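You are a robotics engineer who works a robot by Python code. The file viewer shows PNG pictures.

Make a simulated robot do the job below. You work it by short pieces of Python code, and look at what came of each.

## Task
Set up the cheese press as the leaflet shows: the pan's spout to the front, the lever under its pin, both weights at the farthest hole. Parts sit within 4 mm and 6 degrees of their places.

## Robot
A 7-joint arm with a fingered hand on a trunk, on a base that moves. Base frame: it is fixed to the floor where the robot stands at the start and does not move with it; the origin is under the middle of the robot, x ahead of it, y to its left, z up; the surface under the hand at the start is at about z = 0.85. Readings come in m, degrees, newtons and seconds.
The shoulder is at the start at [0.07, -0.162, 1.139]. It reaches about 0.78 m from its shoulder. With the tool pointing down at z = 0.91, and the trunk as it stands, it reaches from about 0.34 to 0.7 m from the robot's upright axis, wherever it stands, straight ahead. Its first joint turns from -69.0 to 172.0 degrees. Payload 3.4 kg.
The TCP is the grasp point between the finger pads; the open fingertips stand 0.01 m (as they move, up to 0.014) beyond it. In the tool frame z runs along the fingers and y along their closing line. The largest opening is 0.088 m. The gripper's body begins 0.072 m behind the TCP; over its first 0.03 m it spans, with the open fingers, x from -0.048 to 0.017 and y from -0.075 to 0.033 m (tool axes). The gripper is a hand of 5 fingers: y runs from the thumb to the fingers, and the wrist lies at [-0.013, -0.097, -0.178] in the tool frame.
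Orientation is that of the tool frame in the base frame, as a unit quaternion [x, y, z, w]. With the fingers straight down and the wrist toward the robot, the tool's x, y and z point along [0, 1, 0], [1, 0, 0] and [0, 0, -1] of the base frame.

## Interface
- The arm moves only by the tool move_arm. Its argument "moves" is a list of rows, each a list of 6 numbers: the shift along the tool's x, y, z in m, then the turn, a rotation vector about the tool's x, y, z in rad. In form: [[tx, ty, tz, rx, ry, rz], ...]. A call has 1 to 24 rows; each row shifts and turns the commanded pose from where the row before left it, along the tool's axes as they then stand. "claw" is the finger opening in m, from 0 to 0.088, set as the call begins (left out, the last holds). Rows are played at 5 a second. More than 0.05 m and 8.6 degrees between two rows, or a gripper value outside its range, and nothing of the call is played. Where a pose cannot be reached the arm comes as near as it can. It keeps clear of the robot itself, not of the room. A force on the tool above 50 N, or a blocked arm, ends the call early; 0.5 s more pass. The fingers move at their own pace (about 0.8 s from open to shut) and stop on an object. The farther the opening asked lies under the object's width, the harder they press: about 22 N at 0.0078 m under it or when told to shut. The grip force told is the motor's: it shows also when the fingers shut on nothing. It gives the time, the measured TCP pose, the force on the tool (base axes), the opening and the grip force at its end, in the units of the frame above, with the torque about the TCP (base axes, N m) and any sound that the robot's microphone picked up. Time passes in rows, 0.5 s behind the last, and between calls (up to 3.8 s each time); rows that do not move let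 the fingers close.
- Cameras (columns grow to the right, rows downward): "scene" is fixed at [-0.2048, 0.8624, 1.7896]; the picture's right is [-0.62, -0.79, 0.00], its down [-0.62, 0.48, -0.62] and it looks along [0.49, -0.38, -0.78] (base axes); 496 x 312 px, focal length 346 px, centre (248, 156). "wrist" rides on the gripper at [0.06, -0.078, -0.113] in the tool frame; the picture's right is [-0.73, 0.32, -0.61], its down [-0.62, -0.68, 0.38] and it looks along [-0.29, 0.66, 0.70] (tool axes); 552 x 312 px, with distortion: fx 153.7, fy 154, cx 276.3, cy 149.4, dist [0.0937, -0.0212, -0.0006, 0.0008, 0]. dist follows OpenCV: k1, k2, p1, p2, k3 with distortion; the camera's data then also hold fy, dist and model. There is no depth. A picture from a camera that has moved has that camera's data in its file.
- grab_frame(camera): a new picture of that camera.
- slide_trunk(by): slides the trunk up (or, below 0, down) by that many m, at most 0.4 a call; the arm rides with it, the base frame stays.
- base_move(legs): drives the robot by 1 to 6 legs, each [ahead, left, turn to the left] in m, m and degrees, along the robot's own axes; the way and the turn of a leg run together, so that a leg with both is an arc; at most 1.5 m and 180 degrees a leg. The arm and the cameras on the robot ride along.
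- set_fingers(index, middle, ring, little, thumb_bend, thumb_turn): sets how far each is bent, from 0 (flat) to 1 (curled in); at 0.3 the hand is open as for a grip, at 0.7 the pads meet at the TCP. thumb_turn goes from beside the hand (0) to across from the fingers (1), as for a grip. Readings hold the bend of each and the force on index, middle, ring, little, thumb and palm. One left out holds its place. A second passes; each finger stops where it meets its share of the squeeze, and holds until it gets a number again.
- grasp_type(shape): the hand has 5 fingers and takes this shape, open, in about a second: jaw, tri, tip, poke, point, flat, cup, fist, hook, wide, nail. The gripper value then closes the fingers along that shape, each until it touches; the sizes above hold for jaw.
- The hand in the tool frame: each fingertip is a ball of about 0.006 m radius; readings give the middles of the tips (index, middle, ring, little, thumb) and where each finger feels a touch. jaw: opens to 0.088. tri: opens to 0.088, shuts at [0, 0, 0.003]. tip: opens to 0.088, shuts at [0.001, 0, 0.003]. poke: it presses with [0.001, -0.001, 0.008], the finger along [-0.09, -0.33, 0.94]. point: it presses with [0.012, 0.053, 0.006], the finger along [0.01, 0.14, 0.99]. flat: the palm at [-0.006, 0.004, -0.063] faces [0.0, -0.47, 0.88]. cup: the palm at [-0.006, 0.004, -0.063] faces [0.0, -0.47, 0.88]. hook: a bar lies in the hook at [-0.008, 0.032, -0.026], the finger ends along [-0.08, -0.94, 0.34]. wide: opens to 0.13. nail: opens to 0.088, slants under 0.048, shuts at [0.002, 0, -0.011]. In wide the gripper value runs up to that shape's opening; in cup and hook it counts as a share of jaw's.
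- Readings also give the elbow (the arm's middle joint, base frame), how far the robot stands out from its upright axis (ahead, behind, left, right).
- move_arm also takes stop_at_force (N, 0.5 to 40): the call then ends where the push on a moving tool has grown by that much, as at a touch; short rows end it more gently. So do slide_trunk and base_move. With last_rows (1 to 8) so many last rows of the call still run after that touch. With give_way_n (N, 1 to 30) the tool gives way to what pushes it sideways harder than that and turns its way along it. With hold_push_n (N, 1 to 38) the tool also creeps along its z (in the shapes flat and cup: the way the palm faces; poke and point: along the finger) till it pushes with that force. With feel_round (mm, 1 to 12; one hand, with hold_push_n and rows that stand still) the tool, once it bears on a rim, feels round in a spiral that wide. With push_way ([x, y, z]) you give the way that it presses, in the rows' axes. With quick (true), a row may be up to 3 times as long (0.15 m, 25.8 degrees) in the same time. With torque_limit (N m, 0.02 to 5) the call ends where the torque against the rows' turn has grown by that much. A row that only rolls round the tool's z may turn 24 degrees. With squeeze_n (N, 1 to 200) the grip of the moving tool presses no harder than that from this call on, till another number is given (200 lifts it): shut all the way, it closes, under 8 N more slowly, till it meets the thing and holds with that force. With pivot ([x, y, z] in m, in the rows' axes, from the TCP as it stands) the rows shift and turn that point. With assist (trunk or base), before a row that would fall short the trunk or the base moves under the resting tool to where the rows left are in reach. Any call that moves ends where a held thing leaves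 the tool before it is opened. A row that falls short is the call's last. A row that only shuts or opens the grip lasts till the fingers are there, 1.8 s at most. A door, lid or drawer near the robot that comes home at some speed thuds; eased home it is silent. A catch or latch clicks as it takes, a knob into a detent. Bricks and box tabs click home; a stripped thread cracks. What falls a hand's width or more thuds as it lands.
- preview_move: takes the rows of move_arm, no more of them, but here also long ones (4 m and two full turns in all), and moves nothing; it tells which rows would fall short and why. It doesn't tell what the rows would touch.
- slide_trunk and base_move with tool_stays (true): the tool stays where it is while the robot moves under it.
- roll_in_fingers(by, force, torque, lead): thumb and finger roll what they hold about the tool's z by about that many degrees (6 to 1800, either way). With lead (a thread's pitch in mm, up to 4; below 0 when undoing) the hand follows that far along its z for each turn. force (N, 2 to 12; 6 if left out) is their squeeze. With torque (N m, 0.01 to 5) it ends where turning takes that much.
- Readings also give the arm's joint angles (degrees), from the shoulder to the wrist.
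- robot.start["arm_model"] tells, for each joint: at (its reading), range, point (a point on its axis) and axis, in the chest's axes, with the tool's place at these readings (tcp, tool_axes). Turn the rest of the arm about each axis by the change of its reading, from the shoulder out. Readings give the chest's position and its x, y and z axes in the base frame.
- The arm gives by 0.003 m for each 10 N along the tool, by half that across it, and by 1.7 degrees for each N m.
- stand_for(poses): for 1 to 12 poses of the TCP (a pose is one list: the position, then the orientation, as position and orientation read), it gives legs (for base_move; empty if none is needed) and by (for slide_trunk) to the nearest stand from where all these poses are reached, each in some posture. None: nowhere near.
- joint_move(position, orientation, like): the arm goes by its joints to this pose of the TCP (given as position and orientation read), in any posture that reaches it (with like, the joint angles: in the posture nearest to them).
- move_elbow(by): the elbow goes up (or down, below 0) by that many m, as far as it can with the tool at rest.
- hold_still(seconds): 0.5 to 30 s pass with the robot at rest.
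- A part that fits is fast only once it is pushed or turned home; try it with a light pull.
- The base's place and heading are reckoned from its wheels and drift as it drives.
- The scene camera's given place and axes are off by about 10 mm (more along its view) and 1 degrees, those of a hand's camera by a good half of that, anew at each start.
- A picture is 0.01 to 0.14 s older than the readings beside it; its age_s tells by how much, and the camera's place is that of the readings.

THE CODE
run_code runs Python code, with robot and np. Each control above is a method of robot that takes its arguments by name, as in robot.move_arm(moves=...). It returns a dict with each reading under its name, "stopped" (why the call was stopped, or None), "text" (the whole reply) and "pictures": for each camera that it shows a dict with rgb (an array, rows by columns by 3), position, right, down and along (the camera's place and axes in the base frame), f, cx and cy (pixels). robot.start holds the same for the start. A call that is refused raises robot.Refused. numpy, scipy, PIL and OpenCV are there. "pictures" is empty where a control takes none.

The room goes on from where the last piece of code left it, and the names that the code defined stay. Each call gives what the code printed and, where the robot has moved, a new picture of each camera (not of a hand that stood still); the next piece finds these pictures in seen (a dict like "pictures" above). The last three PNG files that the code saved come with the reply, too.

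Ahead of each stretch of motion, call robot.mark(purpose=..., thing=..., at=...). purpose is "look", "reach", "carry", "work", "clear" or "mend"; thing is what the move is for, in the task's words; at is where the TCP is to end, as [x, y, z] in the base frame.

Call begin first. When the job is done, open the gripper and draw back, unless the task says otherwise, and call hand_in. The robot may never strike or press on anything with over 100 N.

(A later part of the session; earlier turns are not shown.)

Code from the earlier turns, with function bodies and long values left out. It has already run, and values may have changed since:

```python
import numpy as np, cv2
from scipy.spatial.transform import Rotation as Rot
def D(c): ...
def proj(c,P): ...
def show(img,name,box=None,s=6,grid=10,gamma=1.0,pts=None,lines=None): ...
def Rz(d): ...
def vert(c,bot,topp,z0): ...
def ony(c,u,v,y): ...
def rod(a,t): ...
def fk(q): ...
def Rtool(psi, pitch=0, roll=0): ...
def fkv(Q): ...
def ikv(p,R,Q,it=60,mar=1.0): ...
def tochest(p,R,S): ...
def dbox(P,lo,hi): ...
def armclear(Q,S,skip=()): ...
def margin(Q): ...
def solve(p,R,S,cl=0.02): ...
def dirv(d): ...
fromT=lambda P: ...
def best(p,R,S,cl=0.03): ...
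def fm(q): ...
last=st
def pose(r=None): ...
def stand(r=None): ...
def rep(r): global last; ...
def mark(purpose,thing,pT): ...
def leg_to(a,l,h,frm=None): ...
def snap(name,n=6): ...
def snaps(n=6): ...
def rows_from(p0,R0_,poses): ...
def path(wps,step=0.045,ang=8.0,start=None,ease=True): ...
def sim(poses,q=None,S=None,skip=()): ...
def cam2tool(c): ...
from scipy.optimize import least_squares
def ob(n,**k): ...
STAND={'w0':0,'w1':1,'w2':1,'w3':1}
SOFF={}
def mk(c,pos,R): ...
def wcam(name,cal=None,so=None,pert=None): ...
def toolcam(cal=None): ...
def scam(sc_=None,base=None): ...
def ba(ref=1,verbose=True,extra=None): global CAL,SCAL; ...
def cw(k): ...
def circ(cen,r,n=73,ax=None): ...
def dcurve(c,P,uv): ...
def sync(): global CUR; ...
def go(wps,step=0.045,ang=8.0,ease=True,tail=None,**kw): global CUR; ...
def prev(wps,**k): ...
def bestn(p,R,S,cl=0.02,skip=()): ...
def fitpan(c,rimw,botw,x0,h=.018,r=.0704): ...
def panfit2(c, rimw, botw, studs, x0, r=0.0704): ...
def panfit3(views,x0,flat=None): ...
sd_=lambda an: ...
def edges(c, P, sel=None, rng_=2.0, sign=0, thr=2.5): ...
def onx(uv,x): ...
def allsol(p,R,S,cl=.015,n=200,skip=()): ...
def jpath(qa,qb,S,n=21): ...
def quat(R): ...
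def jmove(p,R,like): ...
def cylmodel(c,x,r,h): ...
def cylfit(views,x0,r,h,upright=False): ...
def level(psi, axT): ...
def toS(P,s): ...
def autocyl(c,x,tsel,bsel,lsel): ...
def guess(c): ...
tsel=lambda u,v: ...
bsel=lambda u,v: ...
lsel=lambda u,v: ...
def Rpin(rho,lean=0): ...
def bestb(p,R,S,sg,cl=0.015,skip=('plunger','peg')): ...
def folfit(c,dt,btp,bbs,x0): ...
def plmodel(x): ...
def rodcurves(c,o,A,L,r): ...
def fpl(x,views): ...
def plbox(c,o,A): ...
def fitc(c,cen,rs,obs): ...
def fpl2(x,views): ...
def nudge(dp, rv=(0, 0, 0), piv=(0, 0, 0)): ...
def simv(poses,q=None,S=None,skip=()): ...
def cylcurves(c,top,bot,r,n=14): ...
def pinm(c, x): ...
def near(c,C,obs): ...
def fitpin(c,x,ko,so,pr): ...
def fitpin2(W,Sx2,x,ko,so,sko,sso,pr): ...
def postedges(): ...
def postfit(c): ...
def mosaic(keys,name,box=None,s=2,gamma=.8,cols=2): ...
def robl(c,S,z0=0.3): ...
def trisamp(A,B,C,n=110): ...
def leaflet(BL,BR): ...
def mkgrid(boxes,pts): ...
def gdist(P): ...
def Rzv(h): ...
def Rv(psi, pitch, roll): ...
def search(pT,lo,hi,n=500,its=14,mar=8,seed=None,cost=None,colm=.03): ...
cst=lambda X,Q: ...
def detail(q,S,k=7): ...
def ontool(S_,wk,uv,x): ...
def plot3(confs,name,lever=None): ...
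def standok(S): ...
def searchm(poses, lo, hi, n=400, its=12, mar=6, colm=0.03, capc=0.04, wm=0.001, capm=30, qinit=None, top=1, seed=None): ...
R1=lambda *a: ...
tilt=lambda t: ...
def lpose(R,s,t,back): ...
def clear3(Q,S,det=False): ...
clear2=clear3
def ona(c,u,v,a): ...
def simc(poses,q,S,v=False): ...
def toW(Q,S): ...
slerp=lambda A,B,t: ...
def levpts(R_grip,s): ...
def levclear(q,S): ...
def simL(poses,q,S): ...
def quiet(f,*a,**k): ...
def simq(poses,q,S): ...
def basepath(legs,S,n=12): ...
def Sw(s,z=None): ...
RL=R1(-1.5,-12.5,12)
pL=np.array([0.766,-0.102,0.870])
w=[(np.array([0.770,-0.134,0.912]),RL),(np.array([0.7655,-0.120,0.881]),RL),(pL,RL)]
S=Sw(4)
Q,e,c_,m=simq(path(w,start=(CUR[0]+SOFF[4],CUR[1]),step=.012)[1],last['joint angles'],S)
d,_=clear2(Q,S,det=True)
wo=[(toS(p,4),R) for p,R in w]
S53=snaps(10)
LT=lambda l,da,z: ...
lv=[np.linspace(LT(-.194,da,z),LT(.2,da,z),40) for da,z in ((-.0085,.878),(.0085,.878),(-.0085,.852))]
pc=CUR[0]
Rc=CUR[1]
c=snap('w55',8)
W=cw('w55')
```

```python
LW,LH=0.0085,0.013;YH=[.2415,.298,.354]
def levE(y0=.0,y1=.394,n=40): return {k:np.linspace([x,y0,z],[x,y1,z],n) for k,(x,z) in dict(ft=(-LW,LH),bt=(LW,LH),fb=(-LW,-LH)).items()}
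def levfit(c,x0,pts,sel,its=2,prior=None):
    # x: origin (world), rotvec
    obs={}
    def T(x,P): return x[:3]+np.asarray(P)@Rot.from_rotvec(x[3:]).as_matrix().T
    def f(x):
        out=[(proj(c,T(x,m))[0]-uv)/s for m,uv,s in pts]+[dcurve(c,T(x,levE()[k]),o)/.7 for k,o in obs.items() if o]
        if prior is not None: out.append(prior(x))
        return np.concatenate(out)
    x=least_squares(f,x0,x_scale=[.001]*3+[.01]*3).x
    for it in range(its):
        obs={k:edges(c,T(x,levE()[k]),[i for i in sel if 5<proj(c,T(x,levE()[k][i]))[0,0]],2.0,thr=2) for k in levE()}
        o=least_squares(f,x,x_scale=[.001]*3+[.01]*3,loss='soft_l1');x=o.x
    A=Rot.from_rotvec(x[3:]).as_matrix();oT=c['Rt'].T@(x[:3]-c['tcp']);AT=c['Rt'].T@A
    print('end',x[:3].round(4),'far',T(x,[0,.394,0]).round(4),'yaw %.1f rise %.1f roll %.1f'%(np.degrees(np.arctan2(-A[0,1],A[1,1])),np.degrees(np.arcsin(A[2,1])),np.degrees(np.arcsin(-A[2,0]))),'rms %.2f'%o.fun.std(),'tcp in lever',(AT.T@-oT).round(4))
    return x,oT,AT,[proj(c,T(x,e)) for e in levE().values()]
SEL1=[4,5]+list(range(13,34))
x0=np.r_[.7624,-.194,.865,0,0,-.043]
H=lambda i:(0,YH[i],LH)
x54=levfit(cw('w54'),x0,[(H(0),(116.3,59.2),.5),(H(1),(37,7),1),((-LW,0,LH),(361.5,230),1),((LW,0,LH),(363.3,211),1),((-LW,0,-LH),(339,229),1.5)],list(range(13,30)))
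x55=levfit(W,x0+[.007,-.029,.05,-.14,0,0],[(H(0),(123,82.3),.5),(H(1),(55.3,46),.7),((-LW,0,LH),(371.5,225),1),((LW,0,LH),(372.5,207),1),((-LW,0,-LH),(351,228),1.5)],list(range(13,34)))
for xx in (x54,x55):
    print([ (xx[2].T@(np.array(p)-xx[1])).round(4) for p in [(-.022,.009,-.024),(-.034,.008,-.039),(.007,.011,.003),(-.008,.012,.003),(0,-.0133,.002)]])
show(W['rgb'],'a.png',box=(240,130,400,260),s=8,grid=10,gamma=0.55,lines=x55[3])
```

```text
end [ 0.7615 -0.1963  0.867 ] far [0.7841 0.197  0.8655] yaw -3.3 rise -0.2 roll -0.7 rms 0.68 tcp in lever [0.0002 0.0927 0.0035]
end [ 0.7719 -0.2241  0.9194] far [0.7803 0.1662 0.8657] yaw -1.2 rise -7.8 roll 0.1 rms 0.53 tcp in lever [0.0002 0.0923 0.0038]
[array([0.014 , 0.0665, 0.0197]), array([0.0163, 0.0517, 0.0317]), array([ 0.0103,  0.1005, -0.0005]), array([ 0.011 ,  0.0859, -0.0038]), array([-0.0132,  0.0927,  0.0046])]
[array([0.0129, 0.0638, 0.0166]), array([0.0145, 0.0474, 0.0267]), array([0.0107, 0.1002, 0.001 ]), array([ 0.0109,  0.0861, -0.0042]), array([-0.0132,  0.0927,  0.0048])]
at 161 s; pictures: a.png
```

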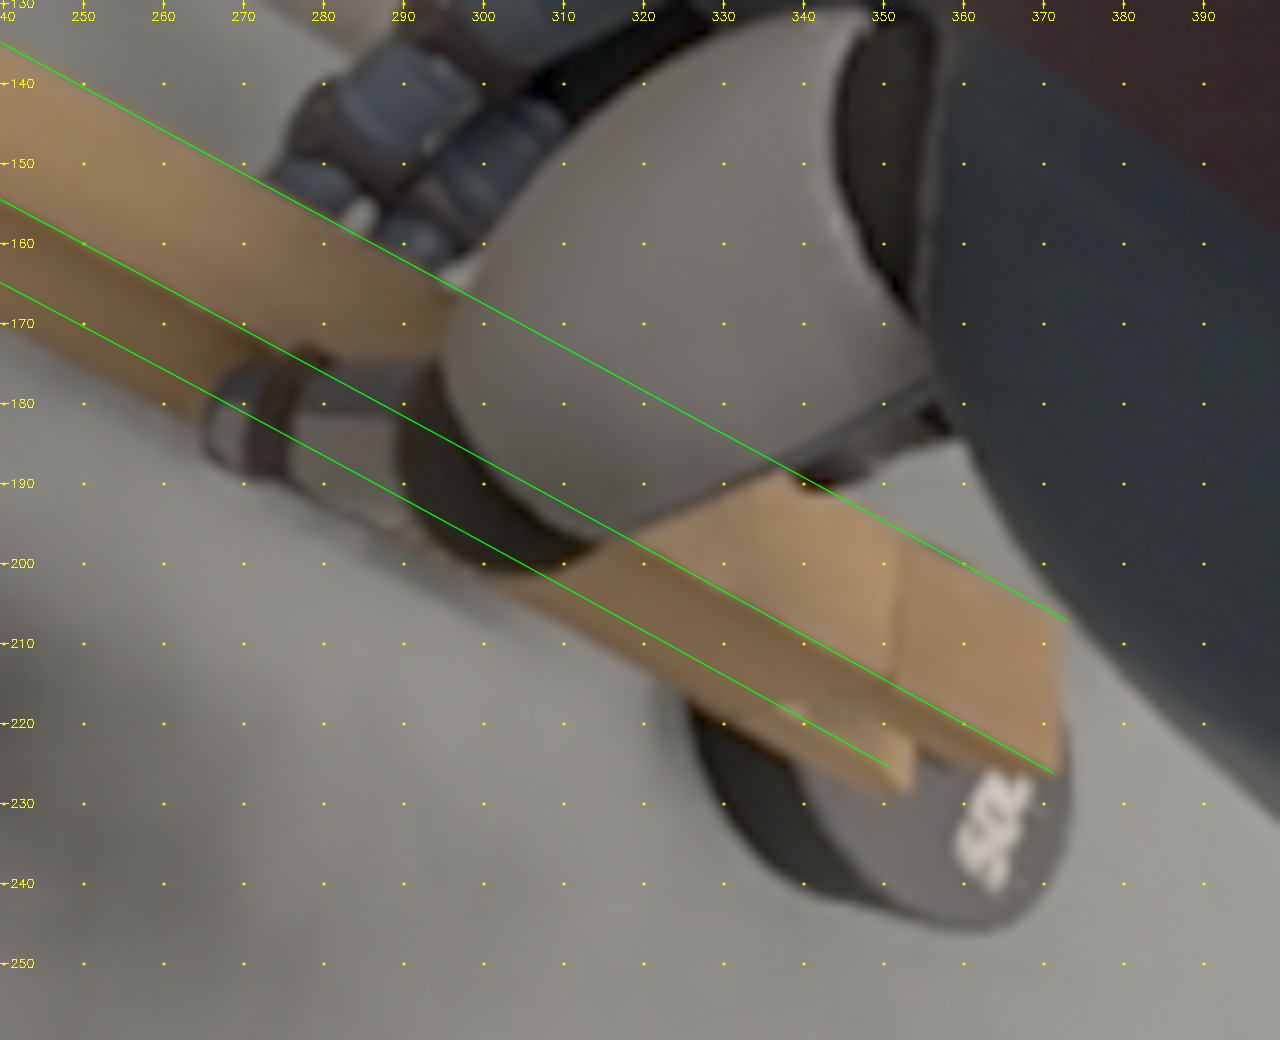

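```python
def levfit(c,x0,pts,sel,its=3,prior=None,rg=(5,2,1.5)):
    obs={}
    def T(x,P): return x[:3]+np.asarray(P)@Rot.from_rotvec(x[3:]).as_matrix().T
    def f(x):
        out=[(proj(c,T(x,m))[0]-uv)/s for m,uv,s in pts]+[dcurve(c,T(x,levE()[k]),o)/.7 for k,o in obs.items() if o]
        if prior is not None: out.append(prior(x))
        return np.concatenate(out)
    x=least_squares(f,x0,x_scale=[.001]*3+[.01]*3).x if len(pts)>3 else x0
    for it in range(its):
        obs={k:edges(c,T(x,levE()[k]),[i for i in sel if 5<proj(c,T(x,levE()[k][i]))[0,0]],rg[it] if k=='fb' else min(rg[it],2.5),thr=4) for k in levE()}
        o=least_squares(f,x,x_scale=[.001]*3+[.01]*3,loss='soft_l1');x=o.x
    A=Rot.from_rotvec(x[3:]).as_matrix();oT=c['Rt'].T@(x[:3]-c['tcp']);AT=c['Rt'].T@A
    print('end',x[:3].round(4),'far',T(x,[0,.394,0]).round(4),'yaw %.1f rise %.1f roll %.1f'%(np.degrees(np.arctan2(-A[0,1],A[1,1])),np.degrees(np.arcsin(A[2,1])),np.degrees(np.arcsin(-A[2,0]))),'rms %.2f'%o.fun.std(),[len(v) for v in obs.values()],'tcp in lever',(AT.T@-oT).round(4))
    return x,oT,AT,[proj(c,T(x,e)) for e in levE().values()]
x53=levfit(cw('w53'),x0,[(H(0),(114.5,60.5),.5),(H(1),(33.5,8.3),1),((-LW,0,LH),(361,228),1),((LW,0,LH),(364,209.7),1),((-LW,0,-LH),(341,226),1)],list(range(13,30)))
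x54=levfit(cw('w54'),x0,[(H(0),(116.3,59.2),.5),(H(1),(37,7),1),((-LW,0,LH),(361.5,230),1),((LW,0,LH),(363.3,211),1),((-LW,0,-LH),(340,229.5),.7)],list(range(13,30)))
x55=levfit(W,x55[0]+[0,0,0,0,.17,0],[(H(0),(123,82.3),.5),(H(1),(55.3,46),.7),((-LW,0,LH),(371.5,226),1),((LW,0,LH),(372.5,207),1),((-LW,0,-LH),(352.5,229),.5)],list(range(13,34)))
print([ (x55[2].T@(np.array(p)-x55[1])).round(4) for p in [(-.022,.009,-.024),(-.034,.008,-.039),(.007,.011,.003),(-.008,.012,.003),(0,-.0133,.002)]])
show(W['rgb'],'a.png',s=3,grid=0,gamma=0.55,lines=x55[3])
LEVBOX=None
S=Sw(4);pc=W['tcp'];Rc=W['Rt']
for ro in (12,20,26):
    Q,e,c_,m=simq(path([(np.array([.782,-.140,.955]),R1(-1.5,-12.5,ro))],start=(pc,Rc),step=.012)[1],last['joint angles'],S);d,_=clear2(Q,S,det=True);print(ro,d[:,17:21].min().round(3),d[:,5:14].min().round(3),d[:,-3].min().round(3),Q[-1].round(),min(clear2(Q[-1],Sw(4,z))[0] for z in np.arange(1.218,1.45,.01)))
```

```text
end [ 0.7633 -0.2003  0.8622] far [0.7749 0.1933 0.8755] yaw -1.7 rise 1.9 roll 2.0 rms 1.29 [17, 17, 17] tcp in lever [0.0005 0.0971 0.0042]
end [ 0.7612 -0.201   0.8615] far [0.7762 0.1923 0.8787] yaw -2.2 rise 2.5 roll 7.8 rms 1.52 [17, 17, 17] tcp in lever [0.0014 0.0977 0.0046]
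end [ 0.7712 -0.2287  0.9159] far [0.7738 0.1633 0.8761] yaw -0.4 rise -5.8 roll 9.7 rms 1.41 [20, 21, 21] tcp in lever [0.0014 0.0966 0.0047]
[array([0.0113, 0.0684, 0.0204]), array([0.0108, 0.0524, 0.0311]), array([0.0124, 0.1042, 0.0035]), array([ 0.0132,  0.09  , -0.0011]), array([-0.0119,  0.0972,  0.0035])]
12 0.028 0.046 0.031 [  98.   38. -118.   85.   75.  -50.   84.] 0.029291428565979
20 0.031 0.045 0.031 [  96.   42. -116.   87.   73.  -44.   88.] 0.029624178946018216
26 0.033 0.044 0.033 [  94.   45. -115.   89.   71.  -39.   90.] 0.03253735968470573
at 161 s; pictures: a.png
```

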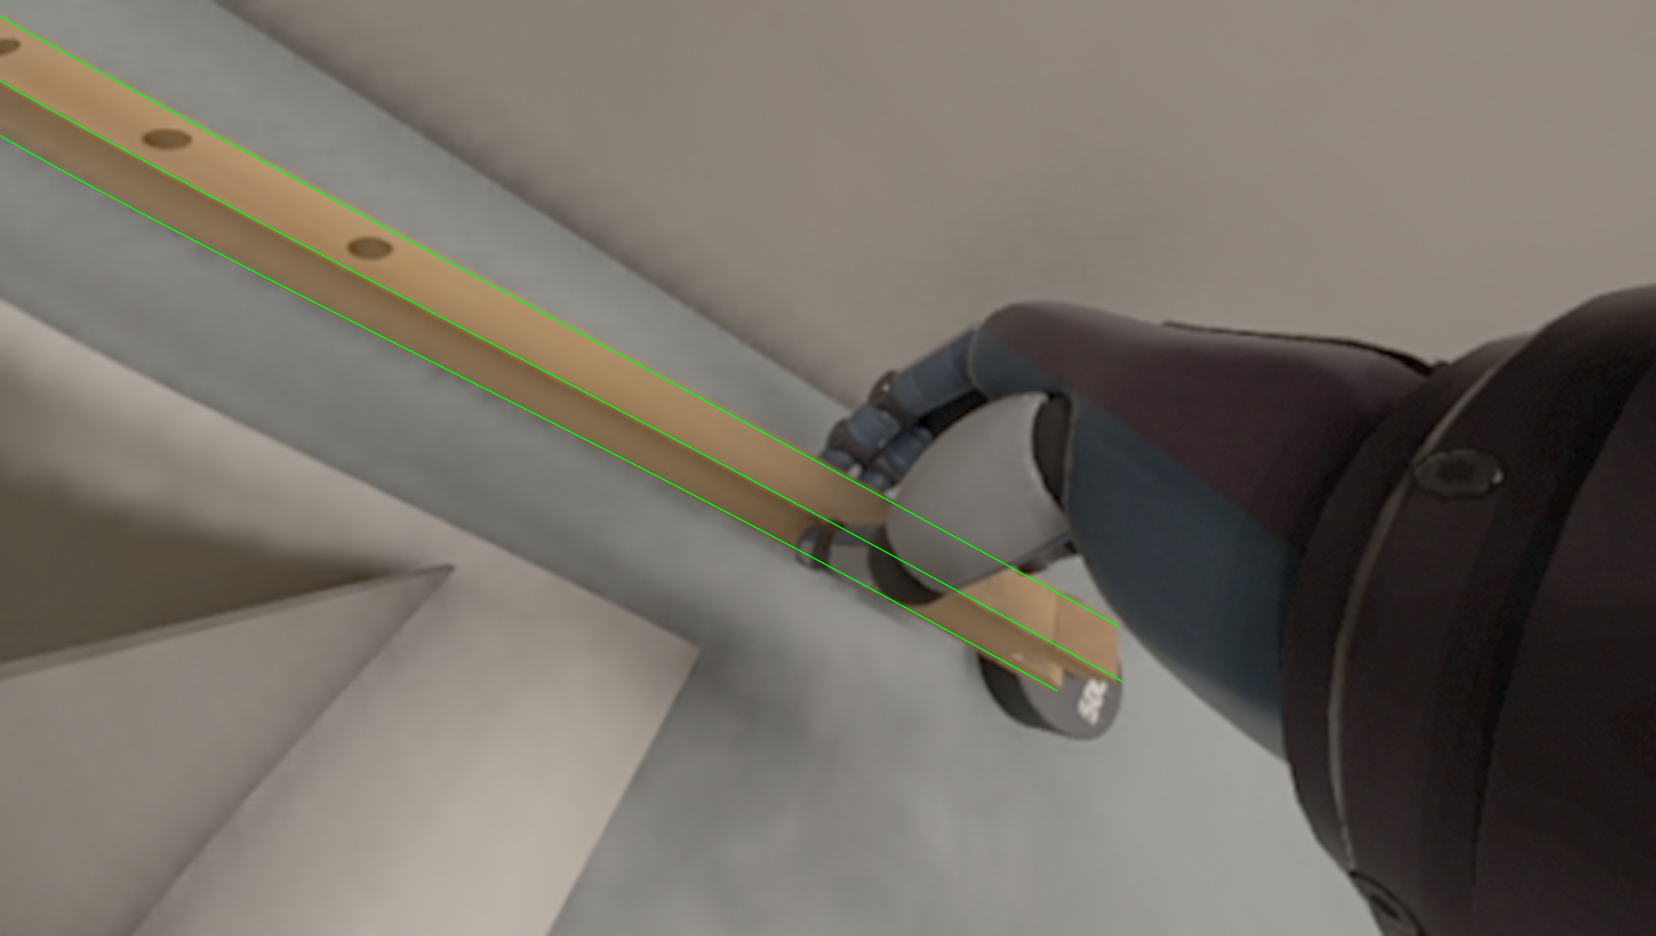

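```python
VW={'w51':[(('h',0),(161.8,159.1)),(('h',1),(138.6,144.6)),(('h',2),(113.5,129.4)),(('c',-1,1),(245,217.8)),(('c',1,1),(249,211.3))],
    'w52':[(('h',0),(116.7,104.2)),(('h',1),(66.3,71)),(('h',2),(17.3,37)),(('c',-1,1),(278.9,220.5)),(('c',-1,-1),(271.8,219.8))],
    'w53':[(('h',0),(114.5,60.5)),(('h',1),(33.5,8.3)),(('c',-1,1),(361,228)),(('c',1,1),(364,209.7)),(('c',-1,-1),(340.5,226))]}
def cen(c,uv,r=9):
    g=c['f32'].mean(2);u,v=int(round(uv[0])),int(round(uv[1]));vv,uu=np.mgrid[max(0,v-r):v+r+1,max(0,u-r-3):u+r+4];s=g[vv,uu];dk=g[v,u]
    from scipy.ndimage import label
    th=dk+.5*(np.percentile(s,85)-dk);lb,_=label(s<th);m=lb==lb[v-vv[0,0],u-uu[0,0]];return np.array([uu[m].mean(),vv[m].mean()]),m.sum()
EO={}
xl=np.r_[.7624,-.195,.865,-.043,.0088,.0135,.2425,.0565,np.zeros(9)]
def lm(x,i):
    A=Rz(np.degrees(x[3]));o=x[:3]+x[8+3*i:11+3*i];return lambda P:o+np.asarray(P)@A.T
def lE(x): return {k:np.linspace([a*x[4],0,b*x[5]],[a*x[4],.394,b*x[5]],40) for k,(a,b) in dict(ft=(-1,1),bt=(1,1),fb=(-1,-1)).items()}
def fl(x):
    out=[x[8:]/.0008,[(x[2]-x[5]-.852)/.001]]
    for i,k in enumerate(VW):
        c=cw(k);T=lm(x,i)
        for f,uv in VW[k]:
            m=(0,x[6]+f[1]*x[7],x[5]) if f[0]=='h' else (f[1]*x[4],0,f[2]*x[5]);out.append((proj(c,T(m))[0]-uv)/.7)
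        for e,o in EO.get(k,{}).items():
            if o: out.append(dcurve(c,T(lE(x)[e]),o)/.7)
    return np.concatenate(out)
for it in range(3):
    o=least_squares(fl,xl,x_scale=.001,loss='soft_l1');xl=o.x;print(xl.round(4),o.fun.std())
    for i,k in enumerate(VW):
        if k=='w51': continue
        c=cw(k);EO[k]={e:edges(c,lm(xl,i)(P),[j for j in range(13,33) if proj(c,lm(xl,i)(P[j]))[0,0]>10],2,thr=4) for e,P in lE(xl).items()}
c=cw('w53');show(c['rgb'],'a.png',s=3,grid=0,gamma=0.55,lines=[proj(c,lm(xl,2)(P)) for P in lE(xl).values()])
print([cen(cw('w53'),(114.5,60.5)),cen(cw('w52'),(116.7,104.2))])
```

```text
[ 7.627e-01 -1.949e-01  8.653e-01 -4.260e-02  8.900e-03  1.310e-02
  2.421e-01  5.630e-02 -1.000e-04  3.000e-04  0.000e+00 -4.000e-04
  6.000e-04  1.000e-04  5.000e-04 -1.900e-03  0.000e+00] 0.4907244894430108
[ 7.623e-01 -1.942e-01  8.660e-01 -4.220e-02  9.000e-03  1.460e-02
  2.400e-01  5.580e-02  0.000e+00  5.000e-04  3.000e-04 -4.000e-04
  3.000e-04  1.000e-04  3.000e-04 -1.800e-03 -9.000e-04] 0.4361978848738461
[ 7.623e-01 -1.943e-01  8.659e-01 -4.220e-02  9.000e-03  1.440e-02
  2.402e-01  5.590e-02  0.000e+00  5.000e-04  2.000e-04 -4.000e-04
  4.000e-04  1.000e-04  4.000e-04 -1.800e-03 -8.000e-04] 0.4144778485186619
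[(array([113.82352941,  60.27205882]), np.int64(136)), (array([116.65517241, 104.44827586]), np.int64(58))]
at 161 s; pictures: a.png
```

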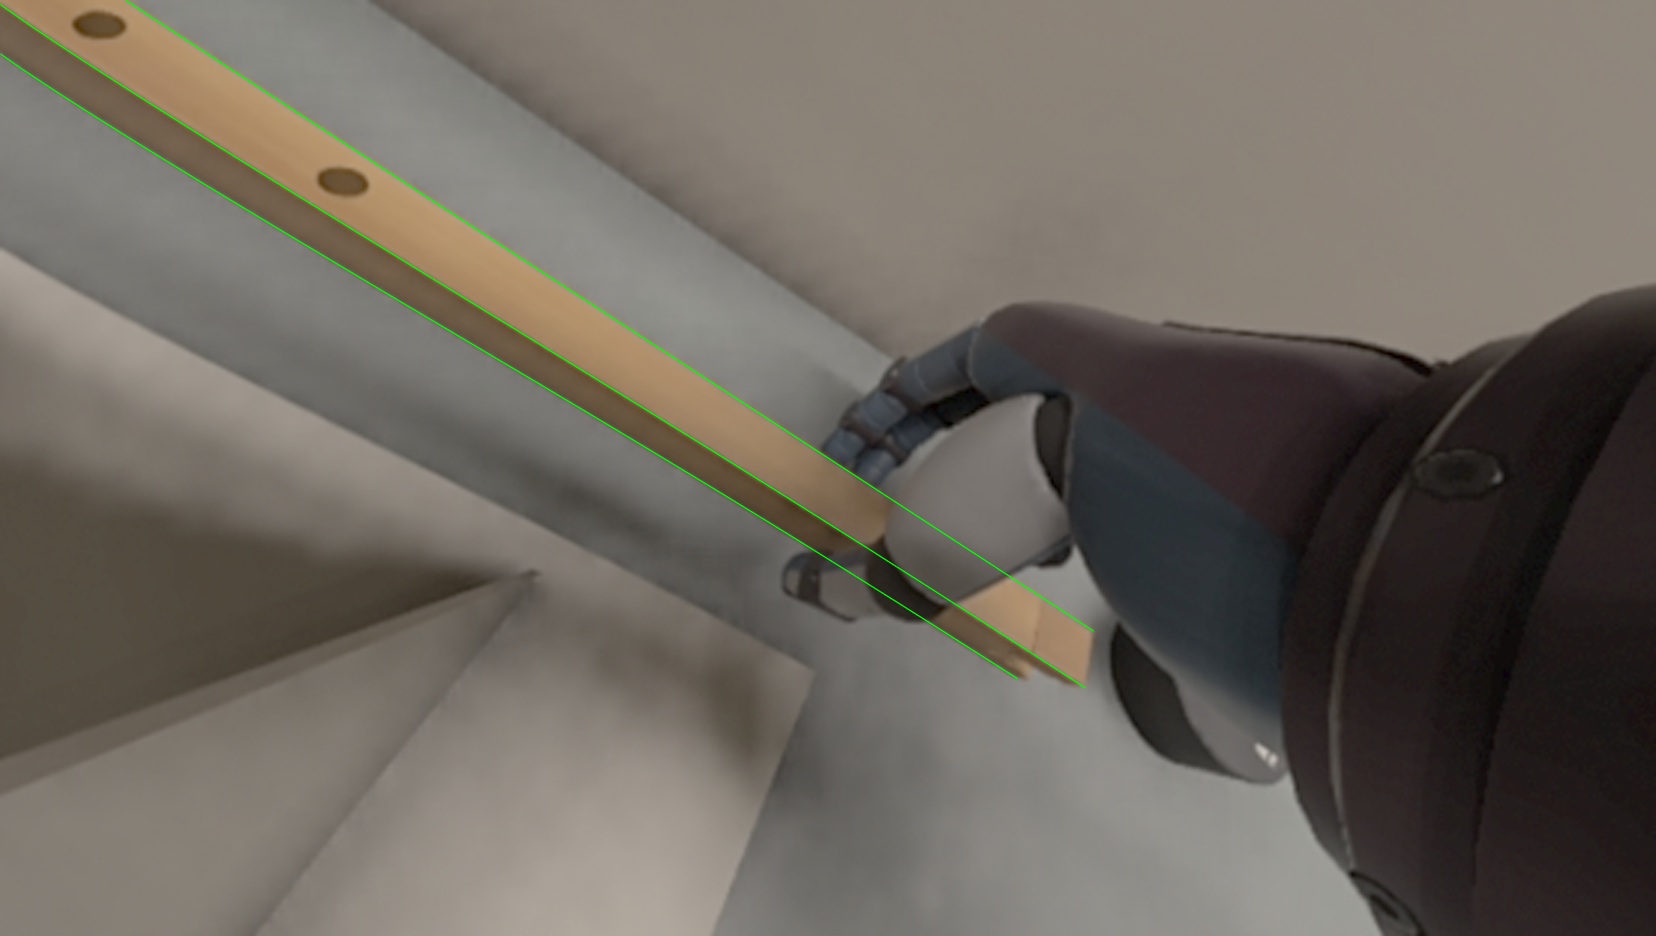

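```python
LW,LH=0.009,0.0142;YH=[.2405,.2965,.3525];H=lambda i:(0,YH[i],LH)
x55=levfit(W,x55[0],[(H(0),(123,82.3),.5),(H(1),(55.3,46),.7),((-LW,0,LH),(371.5,226),1),((LW,0,LH),(372.5,207),1),((-LW,0,-LH),(352.5,229),.5)],list(range(13,34)),rg=(2,2,1.5))
print([ (x55[2].T@(np.array(p)-x55[1])).round(4) for p in [(-.022,.009,-.024),(-.034,.008,-.039),(.007,.011,.003),(-.008,.012,.003),(0,-.0133,.002)]])
RL2=R1(-1.5,-12.5,19)
go([(toS([.781,-.140,.945],4),RL2)],step=0.012,ang=2.5)
c=snap('w56',8);STAND['w56']=4;W=cw('w56');print(W['tcp'],c['tips'])
show(c['rgb'],'a.png',s=3,grid=20,gamma=0.55,lines=x55[3])
```

```text
end [ 0.7699 -0.2245  0.9186] far [0.7775 0.166  0.8666] yaw -1.1 rise -7.6 roll 8.2 rms 0.81 [20, 21, 21] tcp in lever [0.0018 0.0927 0.0045]
[array([0.0124, 0.0641, 0.0191]), array([0.0125, 0.0478, 0.0293]), array([0.0125, 0.1005, 0.0032]), array([ 0.0135,  0.0864, -0.0018]), array([-0.0117,  0.0931,  0.0036])]
t 161.9 stop None p [ 0.7729 -0.1437  0.9441] psi -1.8 z [-0.194  0.327 -0.925] F [ 0.7 -0.  -1.1] T [-0.14  0.02 -0.01] w 0.0117 gf 22.5
   q [95.0, 41.4, -117.6, 86.5, 71.1, -43.7, 89.0] S [ 0.158 -0.211 21.594  1.221] ff [10.0, 10.2, 0.0, 2.3, 20.3, 0.0]
    ['touch: [[0.0082, 0.0072, 0.0033], [-0.008, 0.0083, 0.0032], -, [-0.0315, -0.0019, -0.0408], [0.0, -0.0103, 0.0016]]', "joints allow a turn about the tool's z of: [70.0, -30.0]"]
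   err mm [-0.1  0.3 -0.9] deg 0.4
[ 0.7809126  -0.14037239  0.94369777] [[ 0.0072  0.0107  0.0031]
 [-0.0079  0.0108  0.0023]
 [-0.0211 -0.0035 -0.055 ]
 [-0.0312 -0.0047 -0.0593]
 [ 0.0005 -0.0146  0.0026]]
at 162 s; pictures: scene, wrist, a.png
```

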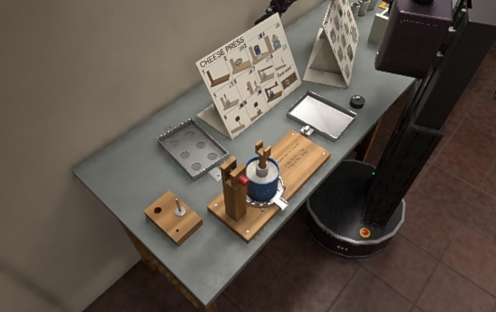

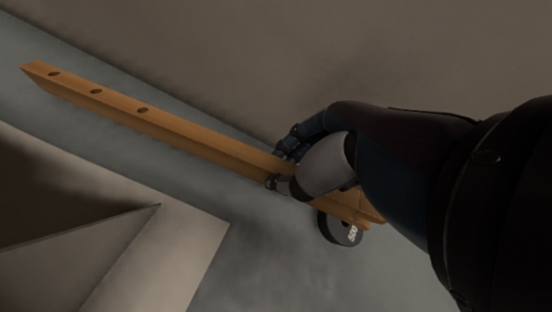

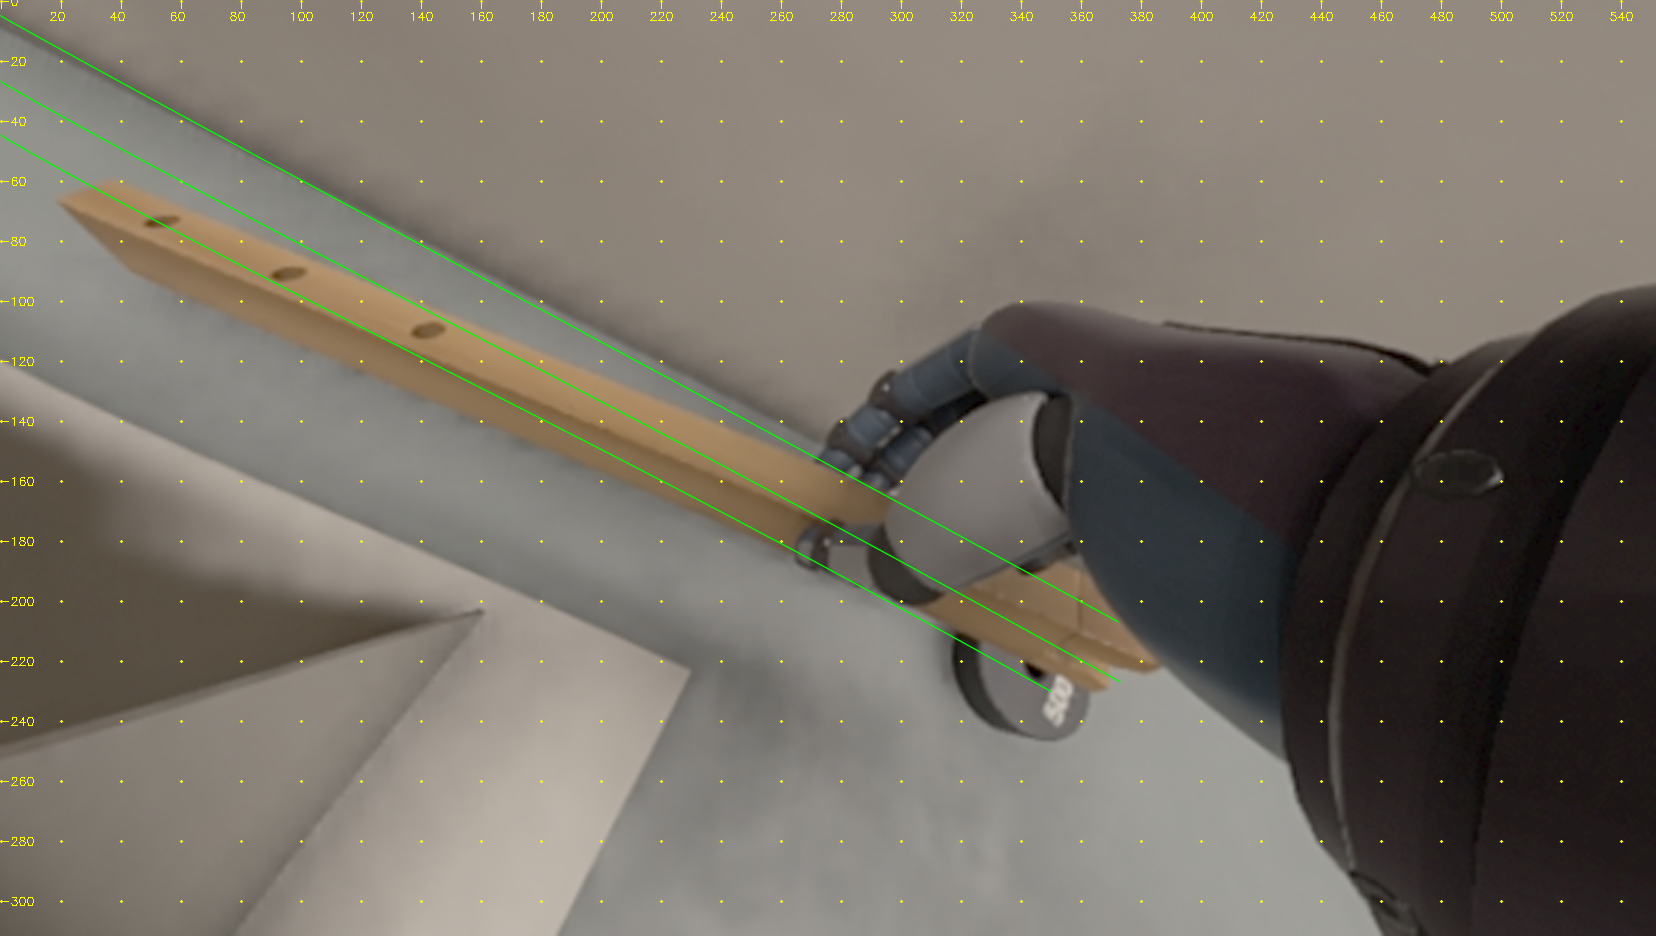

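```python
PT56=[(H(0),(142.3,109.6),.5),(H(1),(95.7,90.7),.6),(H(2),(53.7,73.2),.8),((-LW,0,-LH),(367,230.5),.7),((-LW,0,LH),(387,222),2),((-LW,.0205,LH),(360,210),1.)]
x56=levfit(W,x55[0]+[.007,-.005,.03,-.1,0,0],PT56,list(range(13,38)),rg=(2,2,1.5))
inL=lambda xx,P:(xx[2].T@(np.array(P)-xx[1])).round(4)
print([inL(x56,p) for p in [(-.0315,-.0019,-.0408),(-.022,.009,-.024),(-.034,.008,-.039),(-.038,.013,-.067),(-.031,0,-.083),(-.031,-.05,-.115),(-.013,-.097,-.178),(.007,.011,.003),(-.008,.012,.003),(0,-.0133,.002)]])
print(x56[2].round(3))
show(W['rgb'],'a.png',s=3,grid=0,gamma=0.55,lines=x56[3])
show(W['rgb'],'b.png',box=(300,165,410,255),s=11,grid=10,gamma=0.55)
```

```text
end [ 0.7751 -0.2308  0.9606] far [0.7865 0.1527 0.8711] yaw -1.7 rise -13.1 roll 10.5 rms 0.42 [25, 25, 25] tcp in lever [0.0023 0.0921 0.0046]
[array([0.0034, 0.0438, 0.0228]), array([0.0131, 0.0613, 0.0132]), array([0.0133, 0.0431, 0.0197]), array([0.0198, 0.0253, 0.0413]), array([0.0074, 0.0222, 0.0589]), array([-0.0409,  0.0028,  0.0874]), array([-0.0853, -0.0175,  0.1516]), array([0.0129, 0.1002, 0.0055]), array([ 0.0144,  0.0875, -0.0024]), array([-0.0111,  0.0924,  0.0033])]
[[-0.031  0.85   0.526]
 [ 0.998  0.053 -0.026]
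 [-0.05   0.524 -0.85 ]]
at 162 s; pictures: a.png, b.png
```

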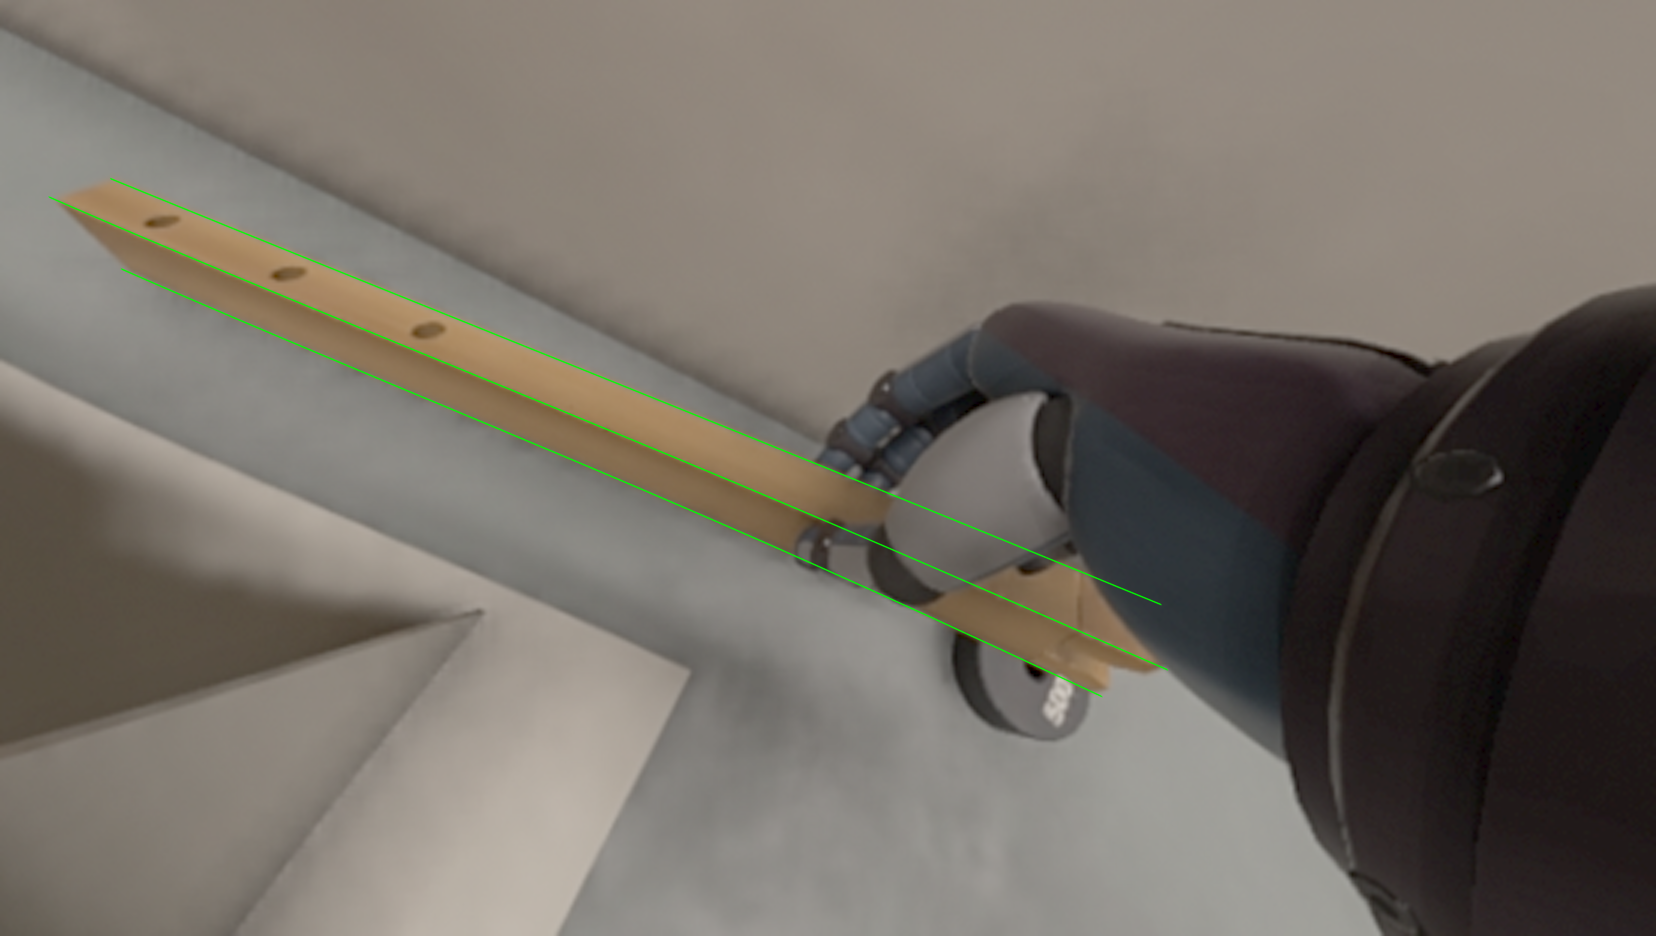

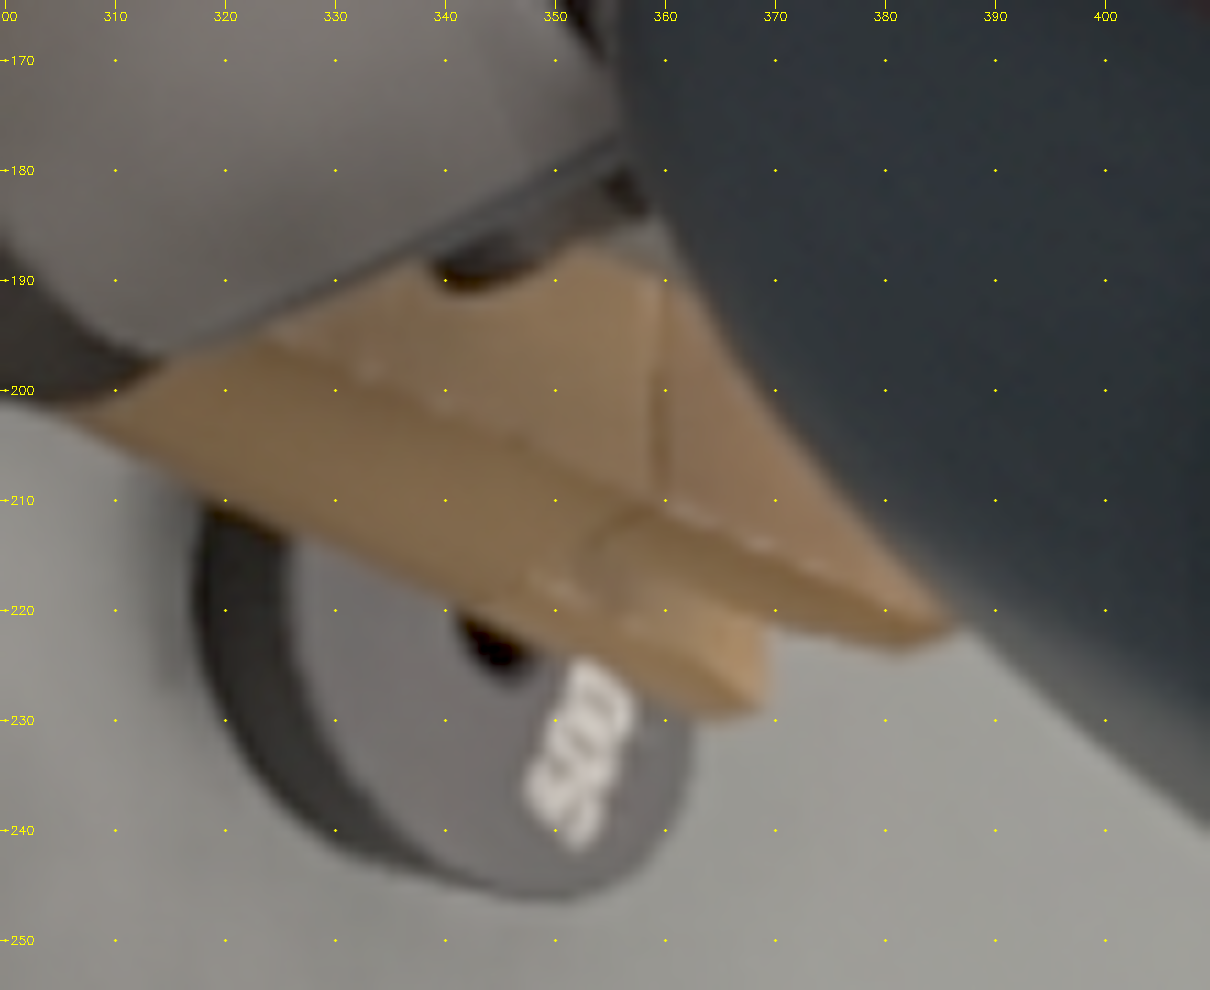

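```python
mark('mend','lever',pose()[0])
print(last['bend'])
r=rep(robot.set_fingers(ring=0.88));print(r['bend'],r['fingertips'])
c=snap('w57',8);STAND['w57']=4;W=cw('w57')
show(c['rgb'],'a.png',s=3,grid=20,gamma=0.55,lines=x56[3])
```

```text
[0.65, 0.66, 1.0, 1.0, 0.62, 1.0]
t 163.3 stop None p [ 0.7733 -0.1423  0.9434] psi -1.8 z [-0.194  0.327 -0.925] F [-0.3  0.7 -2. ] T [-0.16  0.04  0.03] w 0.0104 gf 22.0
   q [95.0, 41.2, -117.6, 86.3, 71.1, -43.7, 89.0] S [ 0.158 -0.211 21.594  1.221] ff [10.9, 9.0, 3.8, 0.0, 19.5, 0.0]
    ['mean force: [-0.05, -0.03, -1.17]', 'touch: [[0.0057, 0.0084, 0.0027], [-0.008, 0.0082, 0.003], [-0.0258, 0.0064, -0.0243], -, [0.0013, -0.0103, 0.0024]]']
[0.65, 0.66, 0.92, 1.0, 0.62, 1.0] [[0.0058, 0.0112, 0.003], [-0.0079, 0.0108, 0.0023], [-0.0198, -0.01, -0.0415], [-0.0312, -0.0047, -0.0593], [0.0008, -0.0133, 0.0023]]
at 163 s; pictures: scene, wrist, a.png
```

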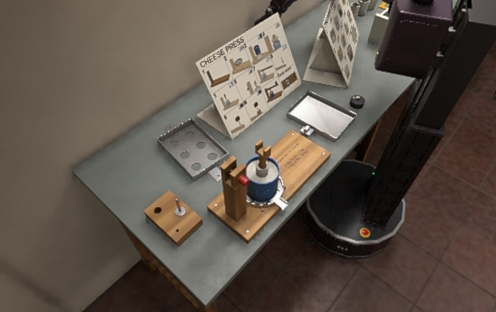

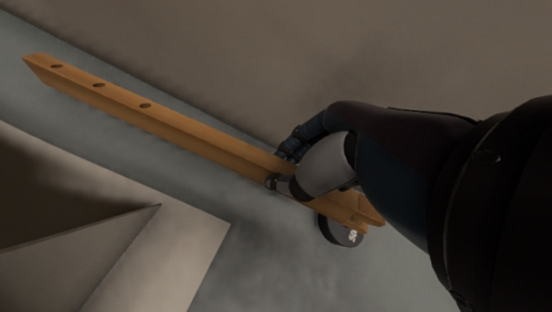

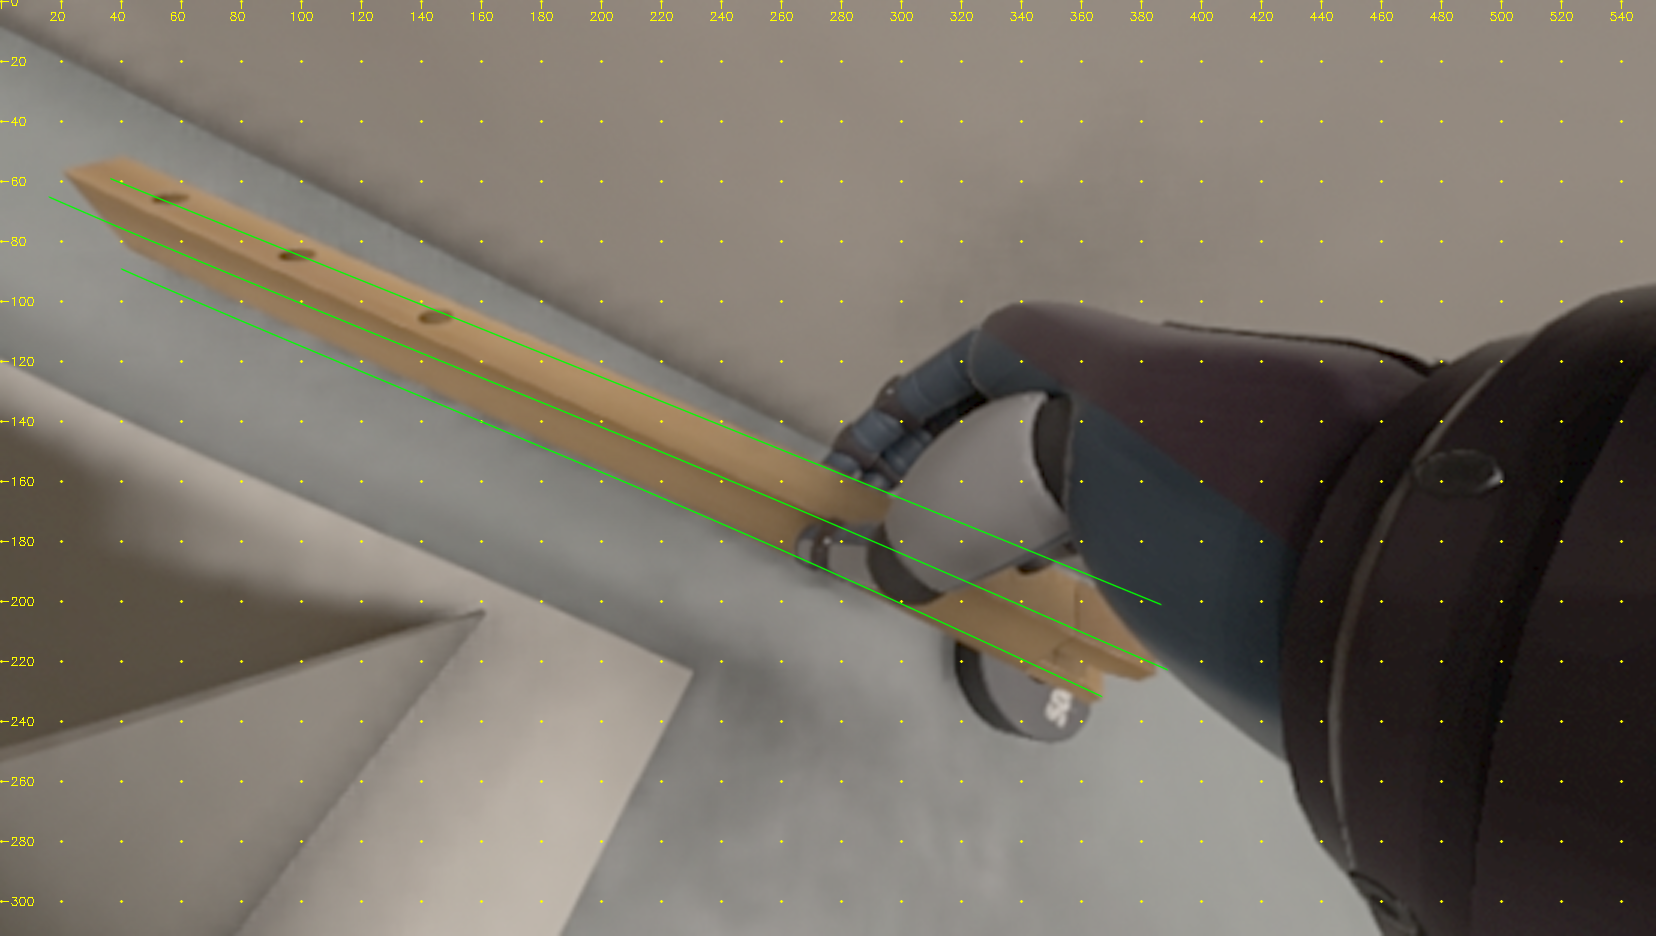

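```python
r=rep(robot.set_fingers(ring=0.82));print(r['bend'],r['fingertips'])
c=snap('w58',8);STAND['w58']=4;W=cw('w58')
show(c['rgb'],'a.png',s=3,grid=20,gamma=0.55,lines=x56[3])
```

```text
t 164.2 stop None p [ 0.7734 -0.1422  0.9434] psi -1.7 z [-0.194  0.326 -0.925] F [-0.3 -0.2 -1.3] T [-0.16 -0.    0.02] w 0.0103 gf 23.0
   q [95.0, 41.2, -117.6, 86.3, 71.0, -43.7, 89.0] S [ 0.158 -0.211 21.594  1.221] ff [10.4, 10.5, 6.0, 0.1, 18.4, 0.0]
    ['mean force: [-0.32, -0.06, -1.31]', 'touch: [[0.006, 0.009, 0.0034], [-0.0075, 0.0085, 0.0039], [-0.0263, 0.0045, -0.0166], -, [-0.0007, -0.0092, 0.0011]]']
[0.65, 0.63, 0.85, 1.0, 0.62, 1.0] [[0.0058, 0.0112, 0.003], [-0.0071, 0.0129, 0.0044], [-0.0203, -0.0052, -0.0297], [-0.0312, -0.0047, -0.0593], [-0.0014, -0.013, 0.0018]]
at 164 s; pictures: scene, wrist, a.png
```

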